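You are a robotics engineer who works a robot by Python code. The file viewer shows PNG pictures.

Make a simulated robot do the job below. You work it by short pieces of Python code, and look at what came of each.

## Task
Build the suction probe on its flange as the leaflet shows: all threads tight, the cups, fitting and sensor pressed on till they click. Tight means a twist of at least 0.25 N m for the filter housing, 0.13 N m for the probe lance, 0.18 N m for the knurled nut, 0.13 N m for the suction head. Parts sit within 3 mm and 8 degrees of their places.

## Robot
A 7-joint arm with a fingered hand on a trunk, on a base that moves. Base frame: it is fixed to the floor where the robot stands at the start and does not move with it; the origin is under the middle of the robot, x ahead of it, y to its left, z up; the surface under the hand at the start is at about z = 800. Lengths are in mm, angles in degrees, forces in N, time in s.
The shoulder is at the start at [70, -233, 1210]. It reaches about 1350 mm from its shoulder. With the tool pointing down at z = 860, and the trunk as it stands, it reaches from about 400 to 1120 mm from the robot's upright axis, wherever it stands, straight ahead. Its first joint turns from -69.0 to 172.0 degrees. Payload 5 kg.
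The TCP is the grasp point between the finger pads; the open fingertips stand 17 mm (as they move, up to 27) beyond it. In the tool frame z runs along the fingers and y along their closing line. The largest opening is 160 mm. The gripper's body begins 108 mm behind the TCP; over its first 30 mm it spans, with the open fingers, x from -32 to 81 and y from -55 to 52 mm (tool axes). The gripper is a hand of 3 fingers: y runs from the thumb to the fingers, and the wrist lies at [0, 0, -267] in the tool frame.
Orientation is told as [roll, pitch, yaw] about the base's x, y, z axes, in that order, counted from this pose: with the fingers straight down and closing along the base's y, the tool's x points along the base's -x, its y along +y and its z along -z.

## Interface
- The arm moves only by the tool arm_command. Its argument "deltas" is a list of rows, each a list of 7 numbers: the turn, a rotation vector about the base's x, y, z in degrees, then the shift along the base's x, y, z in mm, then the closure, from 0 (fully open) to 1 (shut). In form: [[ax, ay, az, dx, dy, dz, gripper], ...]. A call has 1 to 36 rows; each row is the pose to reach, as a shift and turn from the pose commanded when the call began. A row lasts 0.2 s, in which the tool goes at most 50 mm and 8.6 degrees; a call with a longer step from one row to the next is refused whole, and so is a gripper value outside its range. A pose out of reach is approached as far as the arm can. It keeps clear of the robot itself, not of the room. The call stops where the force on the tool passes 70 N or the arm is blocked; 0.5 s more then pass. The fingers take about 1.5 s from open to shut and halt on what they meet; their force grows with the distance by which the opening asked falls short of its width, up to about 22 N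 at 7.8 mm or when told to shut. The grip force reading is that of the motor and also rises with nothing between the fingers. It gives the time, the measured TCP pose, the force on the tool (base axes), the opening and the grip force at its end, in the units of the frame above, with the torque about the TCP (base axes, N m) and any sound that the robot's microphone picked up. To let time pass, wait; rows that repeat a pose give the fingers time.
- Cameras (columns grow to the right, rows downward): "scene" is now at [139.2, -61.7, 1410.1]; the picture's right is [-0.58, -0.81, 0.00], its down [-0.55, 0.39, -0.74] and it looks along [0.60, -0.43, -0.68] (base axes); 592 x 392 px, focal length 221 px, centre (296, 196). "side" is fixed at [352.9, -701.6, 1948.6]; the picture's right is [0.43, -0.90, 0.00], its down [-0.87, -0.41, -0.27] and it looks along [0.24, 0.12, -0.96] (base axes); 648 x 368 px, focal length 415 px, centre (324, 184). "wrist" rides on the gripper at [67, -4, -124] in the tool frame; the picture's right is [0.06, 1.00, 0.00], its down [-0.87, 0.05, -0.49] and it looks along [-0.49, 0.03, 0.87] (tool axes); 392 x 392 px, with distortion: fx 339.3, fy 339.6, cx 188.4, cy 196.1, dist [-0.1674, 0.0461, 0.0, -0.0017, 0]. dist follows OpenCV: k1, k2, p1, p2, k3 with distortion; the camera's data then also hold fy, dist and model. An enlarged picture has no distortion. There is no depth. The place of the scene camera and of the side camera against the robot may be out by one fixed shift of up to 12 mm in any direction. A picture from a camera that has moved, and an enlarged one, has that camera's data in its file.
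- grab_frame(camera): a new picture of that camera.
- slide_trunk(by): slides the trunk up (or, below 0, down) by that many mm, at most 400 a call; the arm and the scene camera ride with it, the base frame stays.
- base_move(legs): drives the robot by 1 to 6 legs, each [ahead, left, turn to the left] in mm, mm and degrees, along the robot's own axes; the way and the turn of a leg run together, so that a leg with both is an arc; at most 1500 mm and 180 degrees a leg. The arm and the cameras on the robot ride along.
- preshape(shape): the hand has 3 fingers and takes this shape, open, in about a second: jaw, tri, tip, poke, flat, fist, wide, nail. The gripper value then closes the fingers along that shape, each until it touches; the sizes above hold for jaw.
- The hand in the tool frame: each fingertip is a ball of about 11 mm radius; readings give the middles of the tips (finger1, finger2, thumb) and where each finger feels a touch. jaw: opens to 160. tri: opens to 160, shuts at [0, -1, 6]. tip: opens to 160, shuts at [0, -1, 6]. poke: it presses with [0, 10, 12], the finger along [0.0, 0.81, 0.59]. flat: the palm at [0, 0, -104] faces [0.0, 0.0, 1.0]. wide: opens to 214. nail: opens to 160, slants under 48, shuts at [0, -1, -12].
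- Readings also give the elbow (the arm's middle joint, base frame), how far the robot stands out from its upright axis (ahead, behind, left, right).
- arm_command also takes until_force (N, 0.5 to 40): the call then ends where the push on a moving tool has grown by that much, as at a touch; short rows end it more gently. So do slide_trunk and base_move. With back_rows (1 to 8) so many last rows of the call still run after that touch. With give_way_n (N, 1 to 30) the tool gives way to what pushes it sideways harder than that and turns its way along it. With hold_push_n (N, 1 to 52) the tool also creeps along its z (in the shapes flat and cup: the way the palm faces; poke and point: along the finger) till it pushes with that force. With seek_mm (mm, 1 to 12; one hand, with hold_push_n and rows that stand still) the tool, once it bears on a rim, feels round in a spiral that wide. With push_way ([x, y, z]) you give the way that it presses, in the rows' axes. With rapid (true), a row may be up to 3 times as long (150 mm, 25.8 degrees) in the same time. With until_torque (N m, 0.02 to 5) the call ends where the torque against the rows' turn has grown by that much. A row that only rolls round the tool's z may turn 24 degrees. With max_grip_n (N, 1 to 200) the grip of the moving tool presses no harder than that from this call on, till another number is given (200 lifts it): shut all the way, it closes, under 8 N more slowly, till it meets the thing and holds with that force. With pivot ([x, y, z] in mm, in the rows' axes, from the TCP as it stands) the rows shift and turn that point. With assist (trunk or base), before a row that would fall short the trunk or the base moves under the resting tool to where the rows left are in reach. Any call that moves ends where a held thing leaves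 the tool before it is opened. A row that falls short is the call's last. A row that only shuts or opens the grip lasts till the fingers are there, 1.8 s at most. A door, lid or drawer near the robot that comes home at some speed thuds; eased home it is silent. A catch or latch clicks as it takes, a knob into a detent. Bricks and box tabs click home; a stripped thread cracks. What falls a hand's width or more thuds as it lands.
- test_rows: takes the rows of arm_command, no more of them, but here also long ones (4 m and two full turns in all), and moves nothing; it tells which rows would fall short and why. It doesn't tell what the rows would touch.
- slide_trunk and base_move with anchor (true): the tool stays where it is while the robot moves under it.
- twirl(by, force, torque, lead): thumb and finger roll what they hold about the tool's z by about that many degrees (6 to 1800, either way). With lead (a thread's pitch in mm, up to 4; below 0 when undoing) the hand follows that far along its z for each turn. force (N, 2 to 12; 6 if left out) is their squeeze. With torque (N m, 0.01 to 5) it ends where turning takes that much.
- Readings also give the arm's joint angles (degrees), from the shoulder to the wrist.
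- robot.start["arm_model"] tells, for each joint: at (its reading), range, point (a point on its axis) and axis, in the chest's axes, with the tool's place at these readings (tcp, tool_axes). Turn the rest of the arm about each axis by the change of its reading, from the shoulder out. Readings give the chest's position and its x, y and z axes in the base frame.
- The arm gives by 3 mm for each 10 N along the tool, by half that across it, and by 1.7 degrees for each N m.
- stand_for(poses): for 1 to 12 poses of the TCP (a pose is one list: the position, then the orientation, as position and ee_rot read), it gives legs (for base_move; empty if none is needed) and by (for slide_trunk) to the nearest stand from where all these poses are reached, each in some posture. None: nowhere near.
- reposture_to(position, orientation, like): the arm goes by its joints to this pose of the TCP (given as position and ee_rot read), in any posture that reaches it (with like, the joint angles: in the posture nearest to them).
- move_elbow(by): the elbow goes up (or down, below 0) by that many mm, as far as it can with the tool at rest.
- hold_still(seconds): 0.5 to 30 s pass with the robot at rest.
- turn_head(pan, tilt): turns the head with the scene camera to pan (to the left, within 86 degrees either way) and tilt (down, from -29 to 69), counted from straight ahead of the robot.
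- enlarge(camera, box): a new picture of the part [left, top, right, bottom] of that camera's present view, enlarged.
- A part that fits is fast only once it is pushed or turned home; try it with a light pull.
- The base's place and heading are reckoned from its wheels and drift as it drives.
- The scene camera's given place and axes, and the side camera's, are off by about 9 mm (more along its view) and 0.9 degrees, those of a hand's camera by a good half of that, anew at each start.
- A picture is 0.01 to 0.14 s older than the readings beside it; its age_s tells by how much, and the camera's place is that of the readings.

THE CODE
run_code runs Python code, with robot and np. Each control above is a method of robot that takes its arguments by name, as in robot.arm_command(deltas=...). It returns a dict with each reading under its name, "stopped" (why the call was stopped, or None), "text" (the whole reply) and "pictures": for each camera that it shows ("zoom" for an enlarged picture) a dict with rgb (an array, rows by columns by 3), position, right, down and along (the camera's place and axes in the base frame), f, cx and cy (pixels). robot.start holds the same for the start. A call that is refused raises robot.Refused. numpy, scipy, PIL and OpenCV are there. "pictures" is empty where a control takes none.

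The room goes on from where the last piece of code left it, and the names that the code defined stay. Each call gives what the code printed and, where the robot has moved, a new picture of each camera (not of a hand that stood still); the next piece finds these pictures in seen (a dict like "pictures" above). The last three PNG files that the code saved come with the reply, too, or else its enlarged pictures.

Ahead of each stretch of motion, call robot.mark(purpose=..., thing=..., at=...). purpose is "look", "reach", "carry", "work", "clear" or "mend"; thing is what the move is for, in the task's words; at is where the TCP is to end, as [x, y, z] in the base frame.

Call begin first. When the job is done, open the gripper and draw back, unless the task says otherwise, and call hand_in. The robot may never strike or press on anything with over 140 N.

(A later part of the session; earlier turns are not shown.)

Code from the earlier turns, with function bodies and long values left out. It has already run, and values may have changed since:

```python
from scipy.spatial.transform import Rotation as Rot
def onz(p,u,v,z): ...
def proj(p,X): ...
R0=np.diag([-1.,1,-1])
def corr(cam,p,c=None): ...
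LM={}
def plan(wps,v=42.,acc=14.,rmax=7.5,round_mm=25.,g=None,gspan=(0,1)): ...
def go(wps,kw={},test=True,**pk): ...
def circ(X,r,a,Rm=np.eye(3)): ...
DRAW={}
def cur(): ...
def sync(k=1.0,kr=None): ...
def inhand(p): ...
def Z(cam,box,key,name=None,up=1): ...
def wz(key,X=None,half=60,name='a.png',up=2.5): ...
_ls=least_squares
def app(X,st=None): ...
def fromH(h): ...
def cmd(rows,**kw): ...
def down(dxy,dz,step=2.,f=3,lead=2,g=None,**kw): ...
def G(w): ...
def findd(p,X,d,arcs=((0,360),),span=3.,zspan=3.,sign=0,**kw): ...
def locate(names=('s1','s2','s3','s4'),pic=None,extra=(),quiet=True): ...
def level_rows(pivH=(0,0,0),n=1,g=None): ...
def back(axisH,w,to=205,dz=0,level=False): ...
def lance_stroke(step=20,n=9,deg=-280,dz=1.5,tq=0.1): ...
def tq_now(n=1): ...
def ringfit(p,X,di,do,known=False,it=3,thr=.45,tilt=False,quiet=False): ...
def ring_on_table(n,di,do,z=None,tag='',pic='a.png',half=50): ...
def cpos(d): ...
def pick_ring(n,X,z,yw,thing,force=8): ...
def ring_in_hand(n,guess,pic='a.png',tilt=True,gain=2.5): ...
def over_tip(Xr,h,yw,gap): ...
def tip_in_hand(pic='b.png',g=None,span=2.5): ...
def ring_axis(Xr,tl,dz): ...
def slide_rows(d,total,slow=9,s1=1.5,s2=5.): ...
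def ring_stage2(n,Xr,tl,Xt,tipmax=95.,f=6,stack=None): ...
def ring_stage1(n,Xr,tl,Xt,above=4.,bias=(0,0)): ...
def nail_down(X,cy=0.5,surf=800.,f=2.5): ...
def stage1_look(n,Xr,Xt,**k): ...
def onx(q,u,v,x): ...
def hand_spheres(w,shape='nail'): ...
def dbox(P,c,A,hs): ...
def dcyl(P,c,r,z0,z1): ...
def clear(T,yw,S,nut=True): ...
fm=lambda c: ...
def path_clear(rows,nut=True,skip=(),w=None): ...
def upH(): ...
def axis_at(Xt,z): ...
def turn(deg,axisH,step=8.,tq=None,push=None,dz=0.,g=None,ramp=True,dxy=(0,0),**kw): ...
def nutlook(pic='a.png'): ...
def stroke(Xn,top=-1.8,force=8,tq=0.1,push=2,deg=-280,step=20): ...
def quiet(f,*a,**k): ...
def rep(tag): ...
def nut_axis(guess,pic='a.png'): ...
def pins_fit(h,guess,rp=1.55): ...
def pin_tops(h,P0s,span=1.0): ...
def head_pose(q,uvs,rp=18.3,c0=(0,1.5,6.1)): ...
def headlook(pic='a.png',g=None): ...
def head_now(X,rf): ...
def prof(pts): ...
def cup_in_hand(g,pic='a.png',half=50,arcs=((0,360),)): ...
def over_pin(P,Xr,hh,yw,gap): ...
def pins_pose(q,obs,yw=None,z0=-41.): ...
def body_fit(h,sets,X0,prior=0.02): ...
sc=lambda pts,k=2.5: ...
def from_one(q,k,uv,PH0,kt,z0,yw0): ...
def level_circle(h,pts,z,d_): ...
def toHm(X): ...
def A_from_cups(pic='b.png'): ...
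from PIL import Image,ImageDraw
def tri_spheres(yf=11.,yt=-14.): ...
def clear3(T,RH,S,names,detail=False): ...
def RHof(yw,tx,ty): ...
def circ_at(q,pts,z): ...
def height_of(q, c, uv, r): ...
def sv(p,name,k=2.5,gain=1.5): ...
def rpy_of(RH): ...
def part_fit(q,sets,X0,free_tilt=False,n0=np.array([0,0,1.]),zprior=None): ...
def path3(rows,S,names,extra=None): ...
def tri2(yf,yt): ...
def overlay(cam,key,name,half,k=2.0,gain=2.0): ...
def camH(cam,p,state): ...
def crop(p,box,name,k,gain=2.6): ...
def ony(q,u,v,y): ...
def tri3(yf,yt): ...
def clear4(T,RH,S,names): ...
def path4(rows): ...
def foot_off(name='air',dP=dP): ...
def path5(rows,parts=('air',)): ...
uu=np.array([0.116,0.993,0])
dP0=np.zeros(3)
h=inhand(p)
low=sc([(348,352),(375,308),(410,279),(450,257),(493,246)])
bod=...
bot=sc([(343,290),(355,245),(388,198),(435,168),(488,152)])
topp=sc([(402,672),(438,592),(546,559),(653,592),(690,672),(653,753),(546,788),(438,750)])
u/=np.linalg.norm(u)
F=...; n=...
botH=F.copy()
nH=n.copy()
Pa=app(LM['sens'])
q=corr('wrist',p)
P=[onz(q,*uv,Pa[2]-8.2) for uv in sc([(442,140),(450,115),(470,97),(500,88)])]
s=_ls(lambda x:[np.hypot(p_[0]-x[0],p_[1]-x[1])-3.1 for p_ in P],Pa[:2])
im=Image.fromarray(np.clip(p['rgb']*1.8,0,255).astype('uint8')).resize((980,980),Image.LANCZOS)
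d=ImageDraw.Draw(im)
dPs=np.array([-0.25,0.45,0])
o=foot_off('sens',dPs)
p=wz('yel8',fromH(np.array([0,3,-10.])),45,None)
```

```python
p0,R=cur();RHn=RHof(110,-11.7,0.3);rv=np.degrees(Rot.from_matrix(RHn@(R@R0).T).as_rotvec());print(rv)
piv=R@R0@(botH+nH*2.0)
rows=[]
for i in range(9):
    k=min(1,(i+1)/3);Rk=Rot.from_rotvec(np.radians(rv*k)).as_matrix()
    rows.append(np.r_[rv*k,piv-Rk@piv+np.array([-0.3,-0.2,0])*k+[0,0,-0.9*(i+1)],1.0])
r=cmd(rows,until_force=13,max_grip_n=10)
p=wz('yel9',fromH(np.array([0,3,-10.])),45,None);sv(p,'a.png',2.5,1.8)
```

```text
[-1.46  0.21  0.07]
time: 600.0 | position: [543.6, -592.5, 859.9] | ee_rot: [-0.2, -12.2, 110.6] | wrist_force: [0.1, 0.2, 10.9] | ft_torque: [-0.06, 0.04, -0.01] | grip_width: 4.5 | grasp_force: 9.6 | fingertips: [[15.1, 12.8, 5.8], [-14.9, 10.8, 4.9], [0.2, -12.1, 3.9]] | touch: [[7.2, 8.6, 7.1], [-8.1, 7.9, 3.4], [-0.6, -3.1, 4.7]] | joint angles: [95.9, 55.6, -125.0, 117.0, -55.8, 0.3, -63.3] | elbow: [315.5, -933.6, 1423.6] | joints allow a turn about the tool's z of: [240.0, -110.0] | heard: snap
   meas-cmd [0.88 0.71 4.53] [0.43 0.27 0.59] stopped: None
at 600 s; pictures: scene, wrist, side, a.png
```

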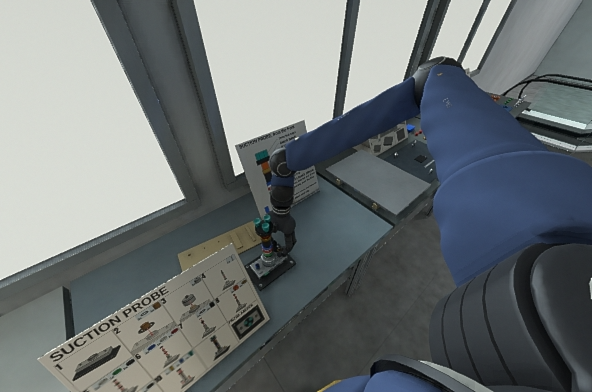

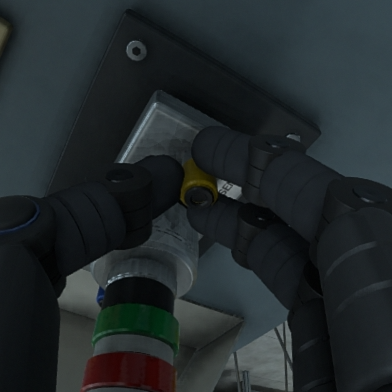

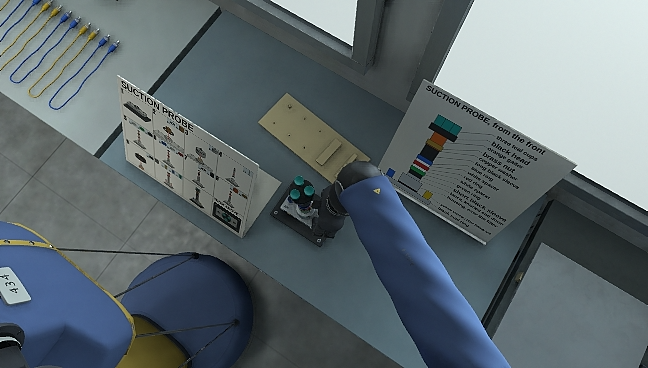

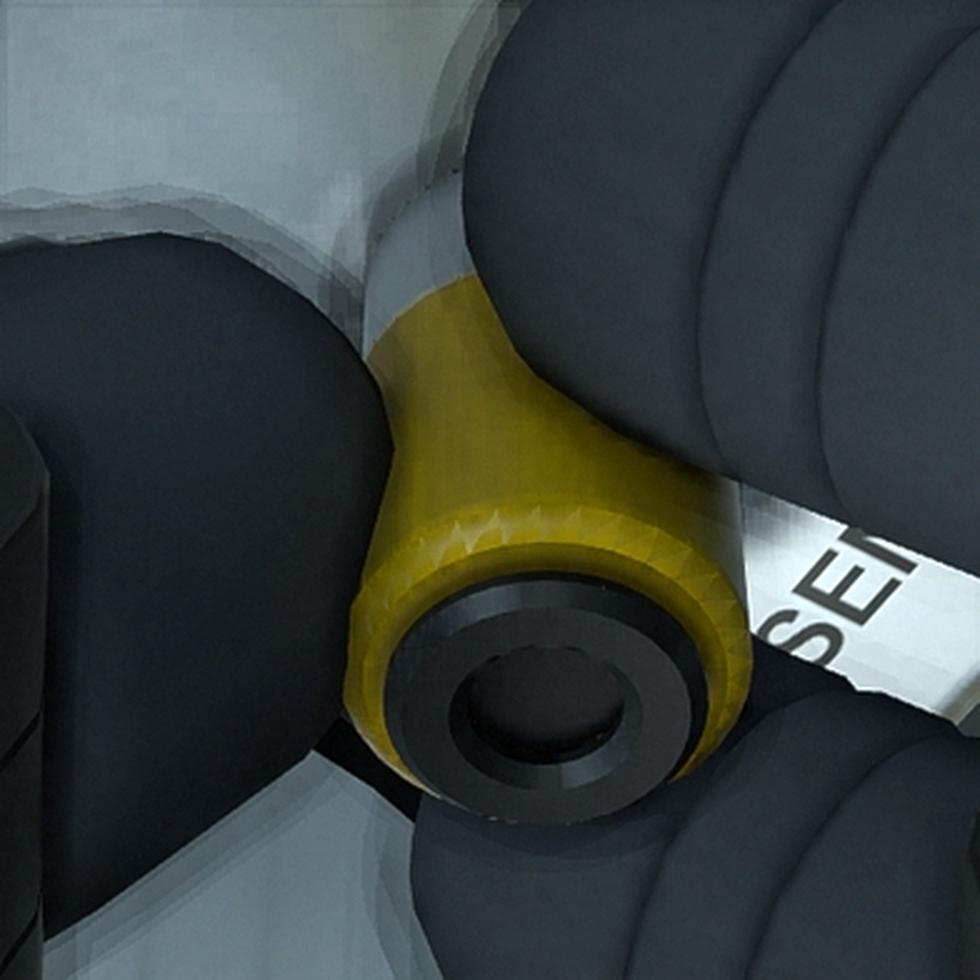

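```python
r=cmd([[0,0,0,0,0,z,1.0] for z in [1.5,3,4.5,5.6,6.4,6.4,6.4]])
p=wz('yel10',fromH(np.array([0,3,-10.])),45,None);sv(p,'a.png',2.5,1.8)
```

```text
time: 601.4 | position: [543.7, -592.4, 860.9] | ee_rot: [-0.3, -12.1, 110.6] | wrist_force: [4.8, -1.8, -2.9] | mean force: [4.09, -1.81, -2.08] | ft_torque: [-0.08, -0.05, 0.04] | grip_width: 4.2 | grasp_force: 10.3 | fingertips: [[13.8, 10.4, 6.6], [-15.2, 11.0, 6.0], [0.2, -12.1, 3.9]] | touch: [[7.4, 8.9, 6.9], [-8.1, 7.2, 4.6], [0.6, -2.9, 3.9]] | joint angles: [96.0, 55.8, -124.8, 117.5, -56.0, 0.0, -63.0] | elbow: [313.3, -932.4, 1422.5] | joints allow a turn about the tool's z of: [240.0, -110.0]
   meas-cmd [ 0.98  0.81 -5.4 ] [0.37 0.14 0.57] stopped: None
at 601 s; pictures: scene, wrist, side, a.png
```

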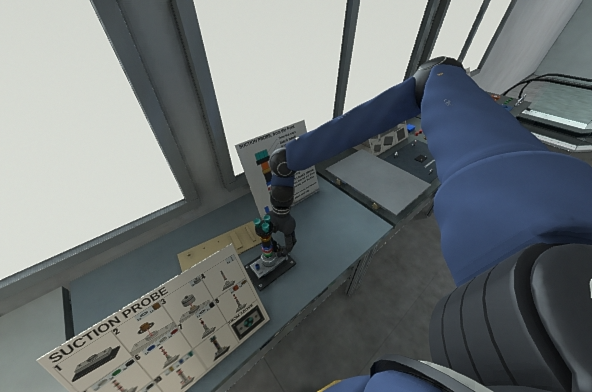

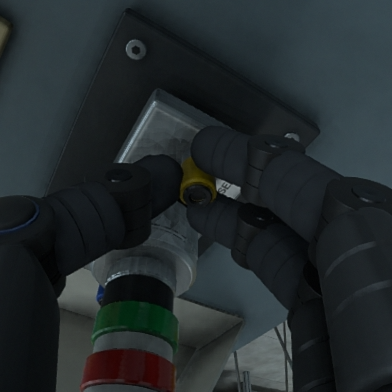

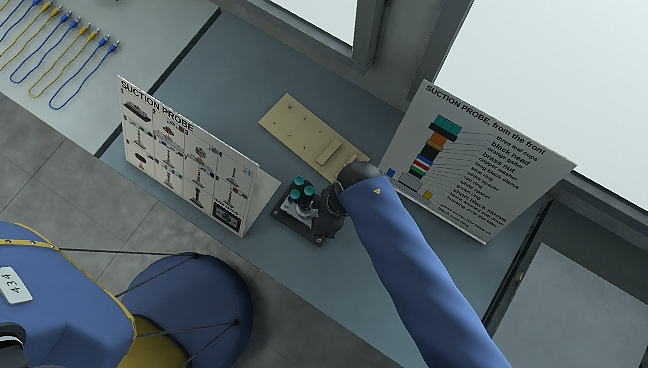

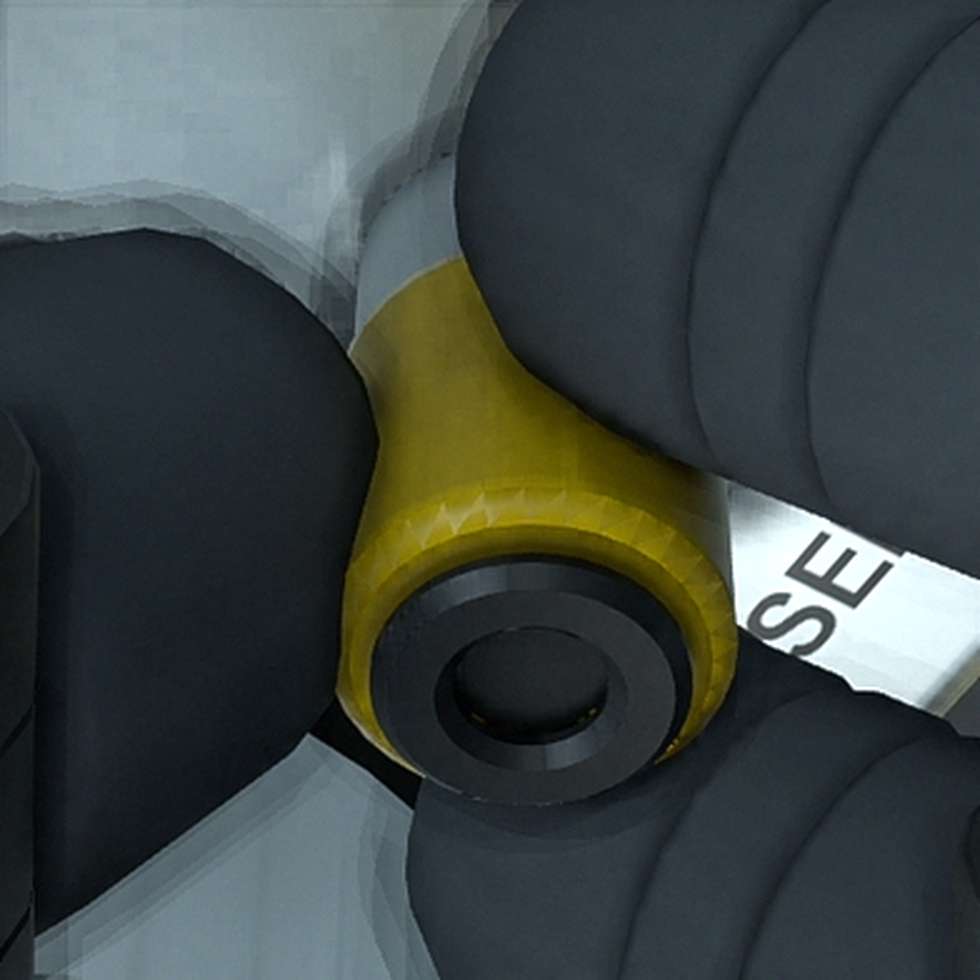

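```python
robot.mark(purpose='clear',thing='yellow sensor',at=[525,-730,960])
r=cmd([[0,0,0,0.5,-0.3,0,G(28)]],max_grip_n=8)
sync(0.8,0);OFF=np.array([-1.,-1.,0.5]);p0,_=cur()
r2=rpy_of(RHof(110,-14,1))
wps=[(p0-uu*1.5+[0,0,6],r2),(p0-uu*6+[0,0,22],r2),(p0-uu*24+[0,0,32],r2)]
rows=plan(wps,v=5,acc=2.5,round_mm=3,rmax=1.5);w=path5(rows,('sens',));print(len(rows),w)
assert min(v[0] for k,v in w.items() if k not in('box','block'))>3
r=go(wps,v=5,acc=2.5,round_mm=3,rmax=1.5,kw=dict(until_force=4))
if not r['stopped']:
    got=locate(('s3','s4'),None,quiet=False);Pa=app(LM['sens'])
    p=wz('yel11',Pa+[0,0,4],45,None);sv(p,'a.png',2.5,1.6)
    p0,_=cur()
    wps=[(p0-uu*45+[0,0,25],None),((525,-730,960),rpy_of(RHof(105,-14,0)))]
    rows=plan(wps,g=0.0,gspan=(0.3,1),v=30,acc=10);print(path5(rows,('sens',)))
    r=cmd(list(rows)+[rows[-1]]*2)
```

```text
time: 603.3 | position: [541.9, -592.4, 861.7] | ee_rot: [-0.2, -12.3, 110.6] | wrist_force: [0.8, 0.6, -0.1] | ft_torque: [0.03, 0.01, 0.0] | grip_width: 28.5 | grasp_force: 0.1 | fingertips: [[15.3, 23.6, 6.4], [-15.1, 24.3, 6.2], [-0.4, -26.3, 5.5]] | joint angles: [96.0, 55.9, -124.8, 117.3, -56.0, 0.3, -63.3] | elbow: [311.3, -932.6, 1425.9] | joints allow a turn about the tool's z of: [240.0, -110.0]
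   meas-cmd [-1.32  1.11  0.8 ] [0.53 0.3  0.59] stopped: None
10 {'hous': (7.9, [542.0, -593.0, 862.0]), 'probe': (18.2, [542.0, -595.0, 870.0]), 'box': (3.0, [542.0, -593.0, 862.0]), 'leaf': (139.1, [542.0, -593.0, 862.0]), 'sens': (7.3, [542.0, -593.0, 862.0]), 'block': (6.1, [542.0, -593.0, 862.0])}
time: 605.8 | position: [540.1, -618.6, 893.7] | ee_rot: [-0.9, -14.1, 110.6] | wrist_force: [1.1, -0.2, 0.0] | ft_torque: [-0.04, 0.01, 0.01] | grip_width: 28.5 | grasp_force: 0.0 | fingertips: [[15.3, 23.6, 6.4], [-15.1, 24.3, 6.2], [-0.4, -26.3, 5.5]] | joint angles: [98.5, 59.9, -123.7, 117.5, -58.1, 4.2, -66.3] | elbow: [276.5, -946.6, 1434.2] | joints allow a turn about the tool's z of: [240.0, -110.0]
   meas-cmd [ 0.72 -2.15  0.16] [0.05 0.14 0.5 ] stopped: None
s3 [-1.02  1.3   0.  ] 2.0 True
s4 [ 0.89 -2.16  0.  ] 2.9 False
station [-0.46 -1.23 -0.58  0.03 -0.01  0.  ] ['s3'] res 0.13262679048186024
{'hous': (36.2, [539.0, -620.0, 896.0]), 'probe': (40.3, [539.0, -620.0, 896.0]), 'box': (28.0, [539.0, -620.0, 896.0]), 'leaf': (168.3, [539.0, -620.0, 896.0]), 'sens': (24.4, [539.0, -620.0, 896.0]), 'block': (44.4, [539.0, -620.0, 896.0])}
time: 608.1 | position: [523.9, -730.7, 958.9] | ee_rot: [0.1, -14.4, 105.5] | wrist_force: [0.6, -0.8, 0.1] | mean force: [0.0, -0.34, 0.04] | ft_torque: [0.02, -0.03, 0.01] | grip_width: 158.7 | grasp_force: 0.1 | fingertips: [[14.8, 89.5, 6.3], [-15.1, 90.4, 5.3], [-0.7, -90.8, 4.3]] | joint angles: [105.6, 70.1, -122.6, 114.1, -67.6, 11.0, -73.2] | elbow: [175.6, -978.6, 1451.8] | joints allow a turn about the tool's z of: [240.0, -100.0]
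   meas-cmd [-1.1 -0.7 -1.1] [0.36 0.2  0.52] stopped: None
at 608 s; pictures: scene, wrist, side, a.png
```

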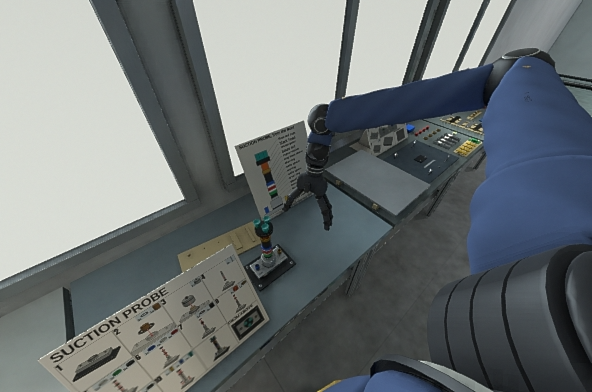

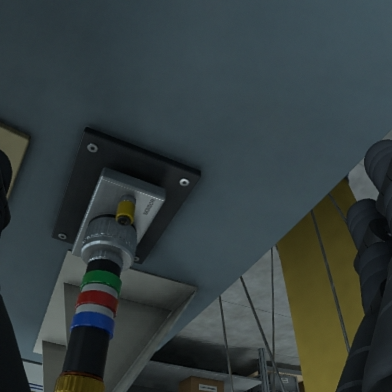

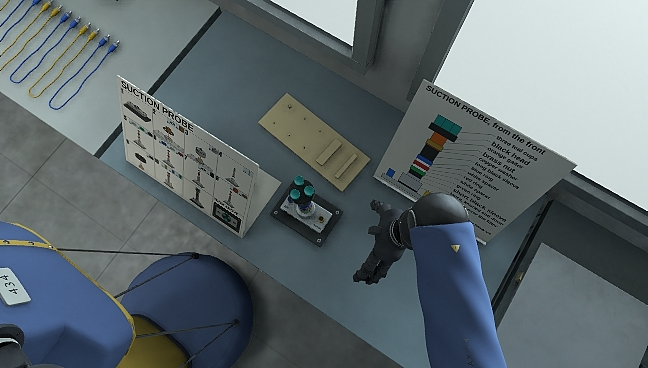

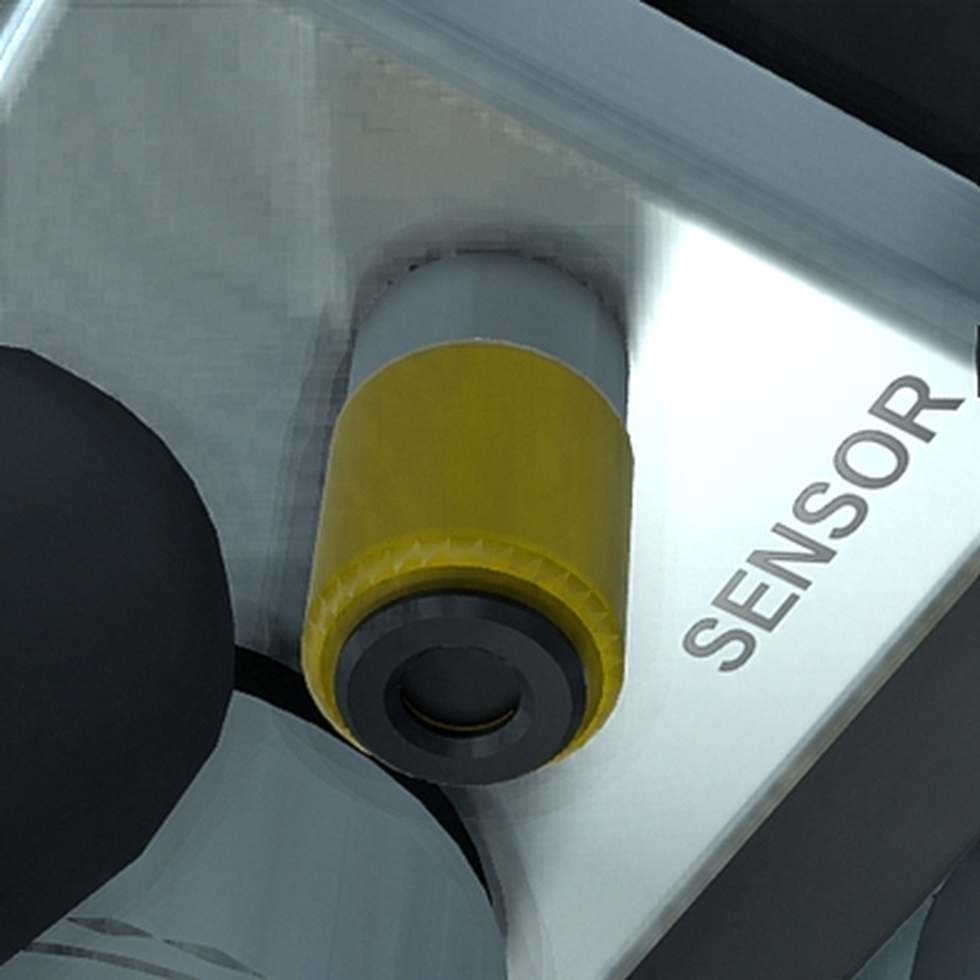

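```python
p=Z('scene',[235,212,300,295],'_f1',None);sv(p,'a.png',2.4,1.5)
p=Z('wrist',[20,160,200,392],'_f2',None);sv(p,'b.png',2.5,1.6)
p=Z('side',[370,85,560,215],'_f3',None);sv(p,'c.png',1.8,1.3)
got=locate(('s1','s3','s4'),None);Pa=app(LM['sens']);pp=wz('_f4',Pa+[0,0,4],30,None)
q=corr('wrist',pp);X=findd(pp,Pa+[0,0,19.1],11.0,span=2,zspan=1);DRAW.clear();print('sensor top against expected',X-(Pa+[0,0,19.1]))
```

```text
station [ 1.18 -0.31 -1.31 -0.03  0.14 -0.18] ['s1', 's3', 's4'] res 1.6974669210849243
circle d=11.00 (10.99 at z=864.0) -> [ 539.37 -591.48  863.93]
sensor top against expected [-0.28  1.02  0.9 ]
at 608 s; pictures: a.png, b.png, c.png
```

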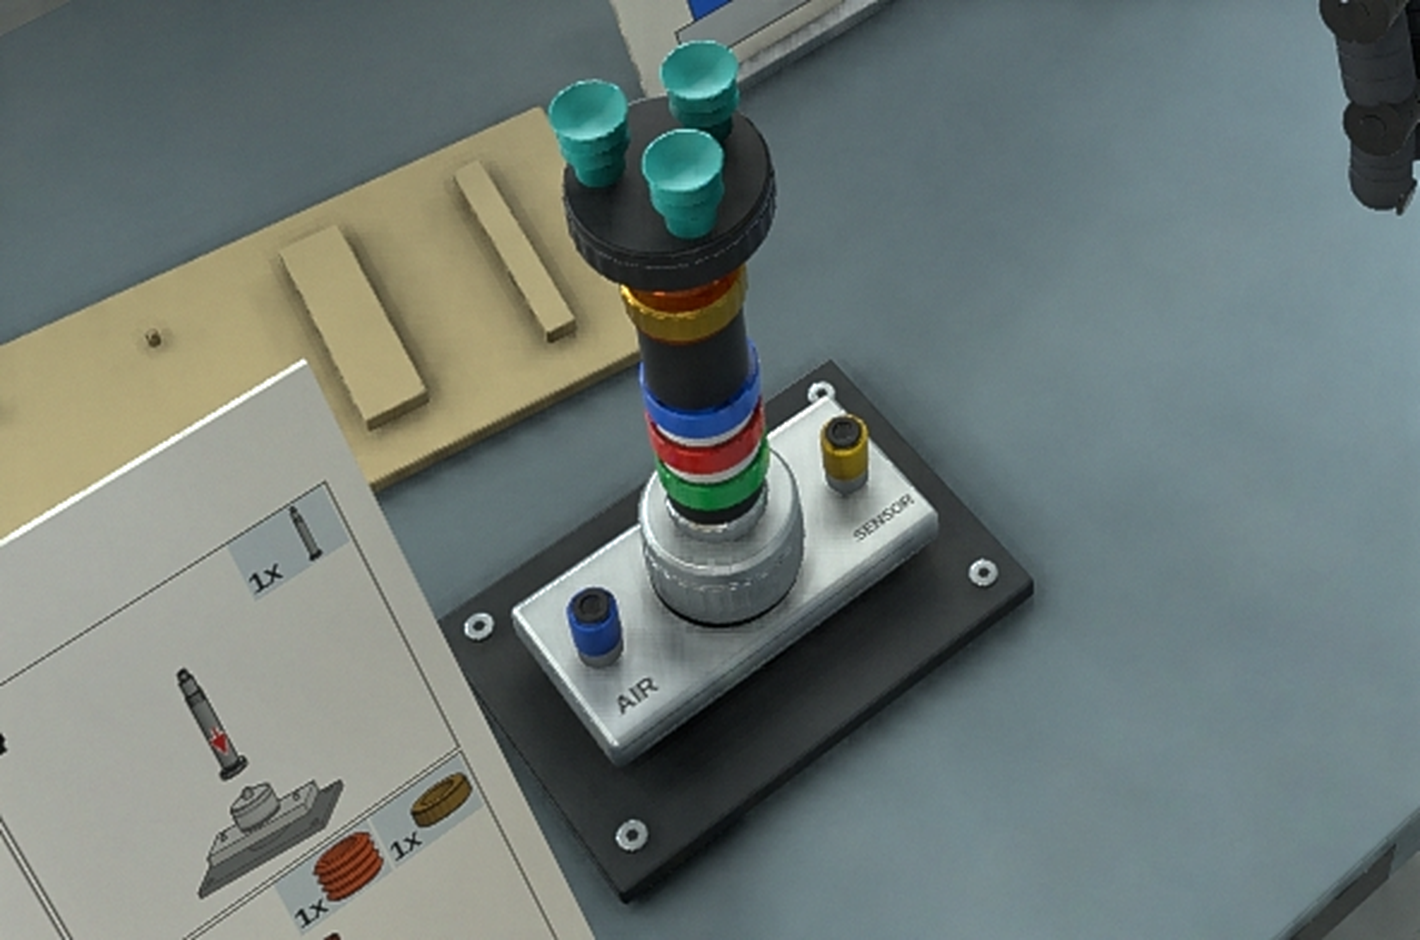

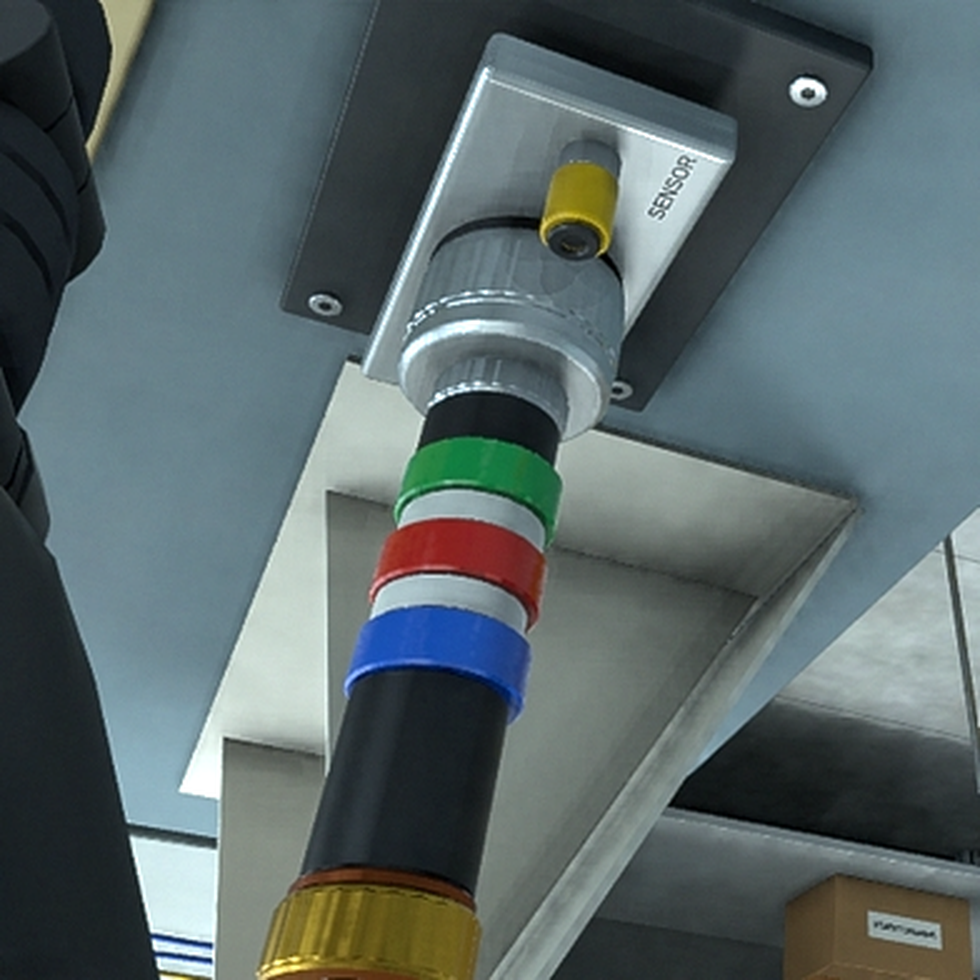

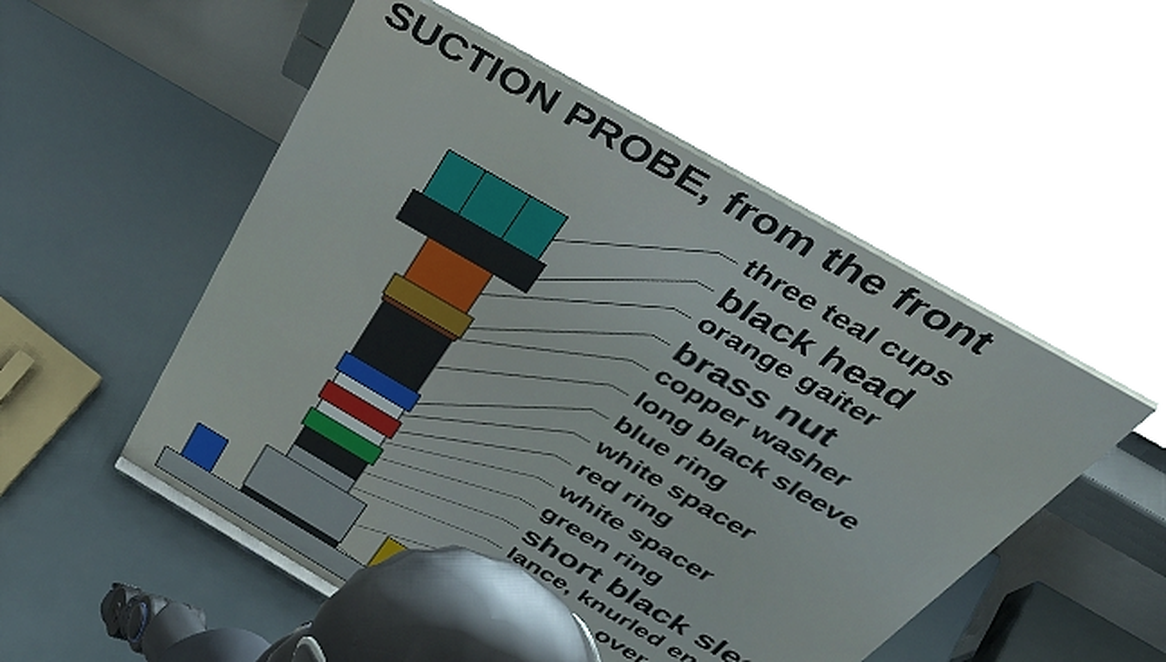

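Request:
hand_in()

```text
Handed in.
```

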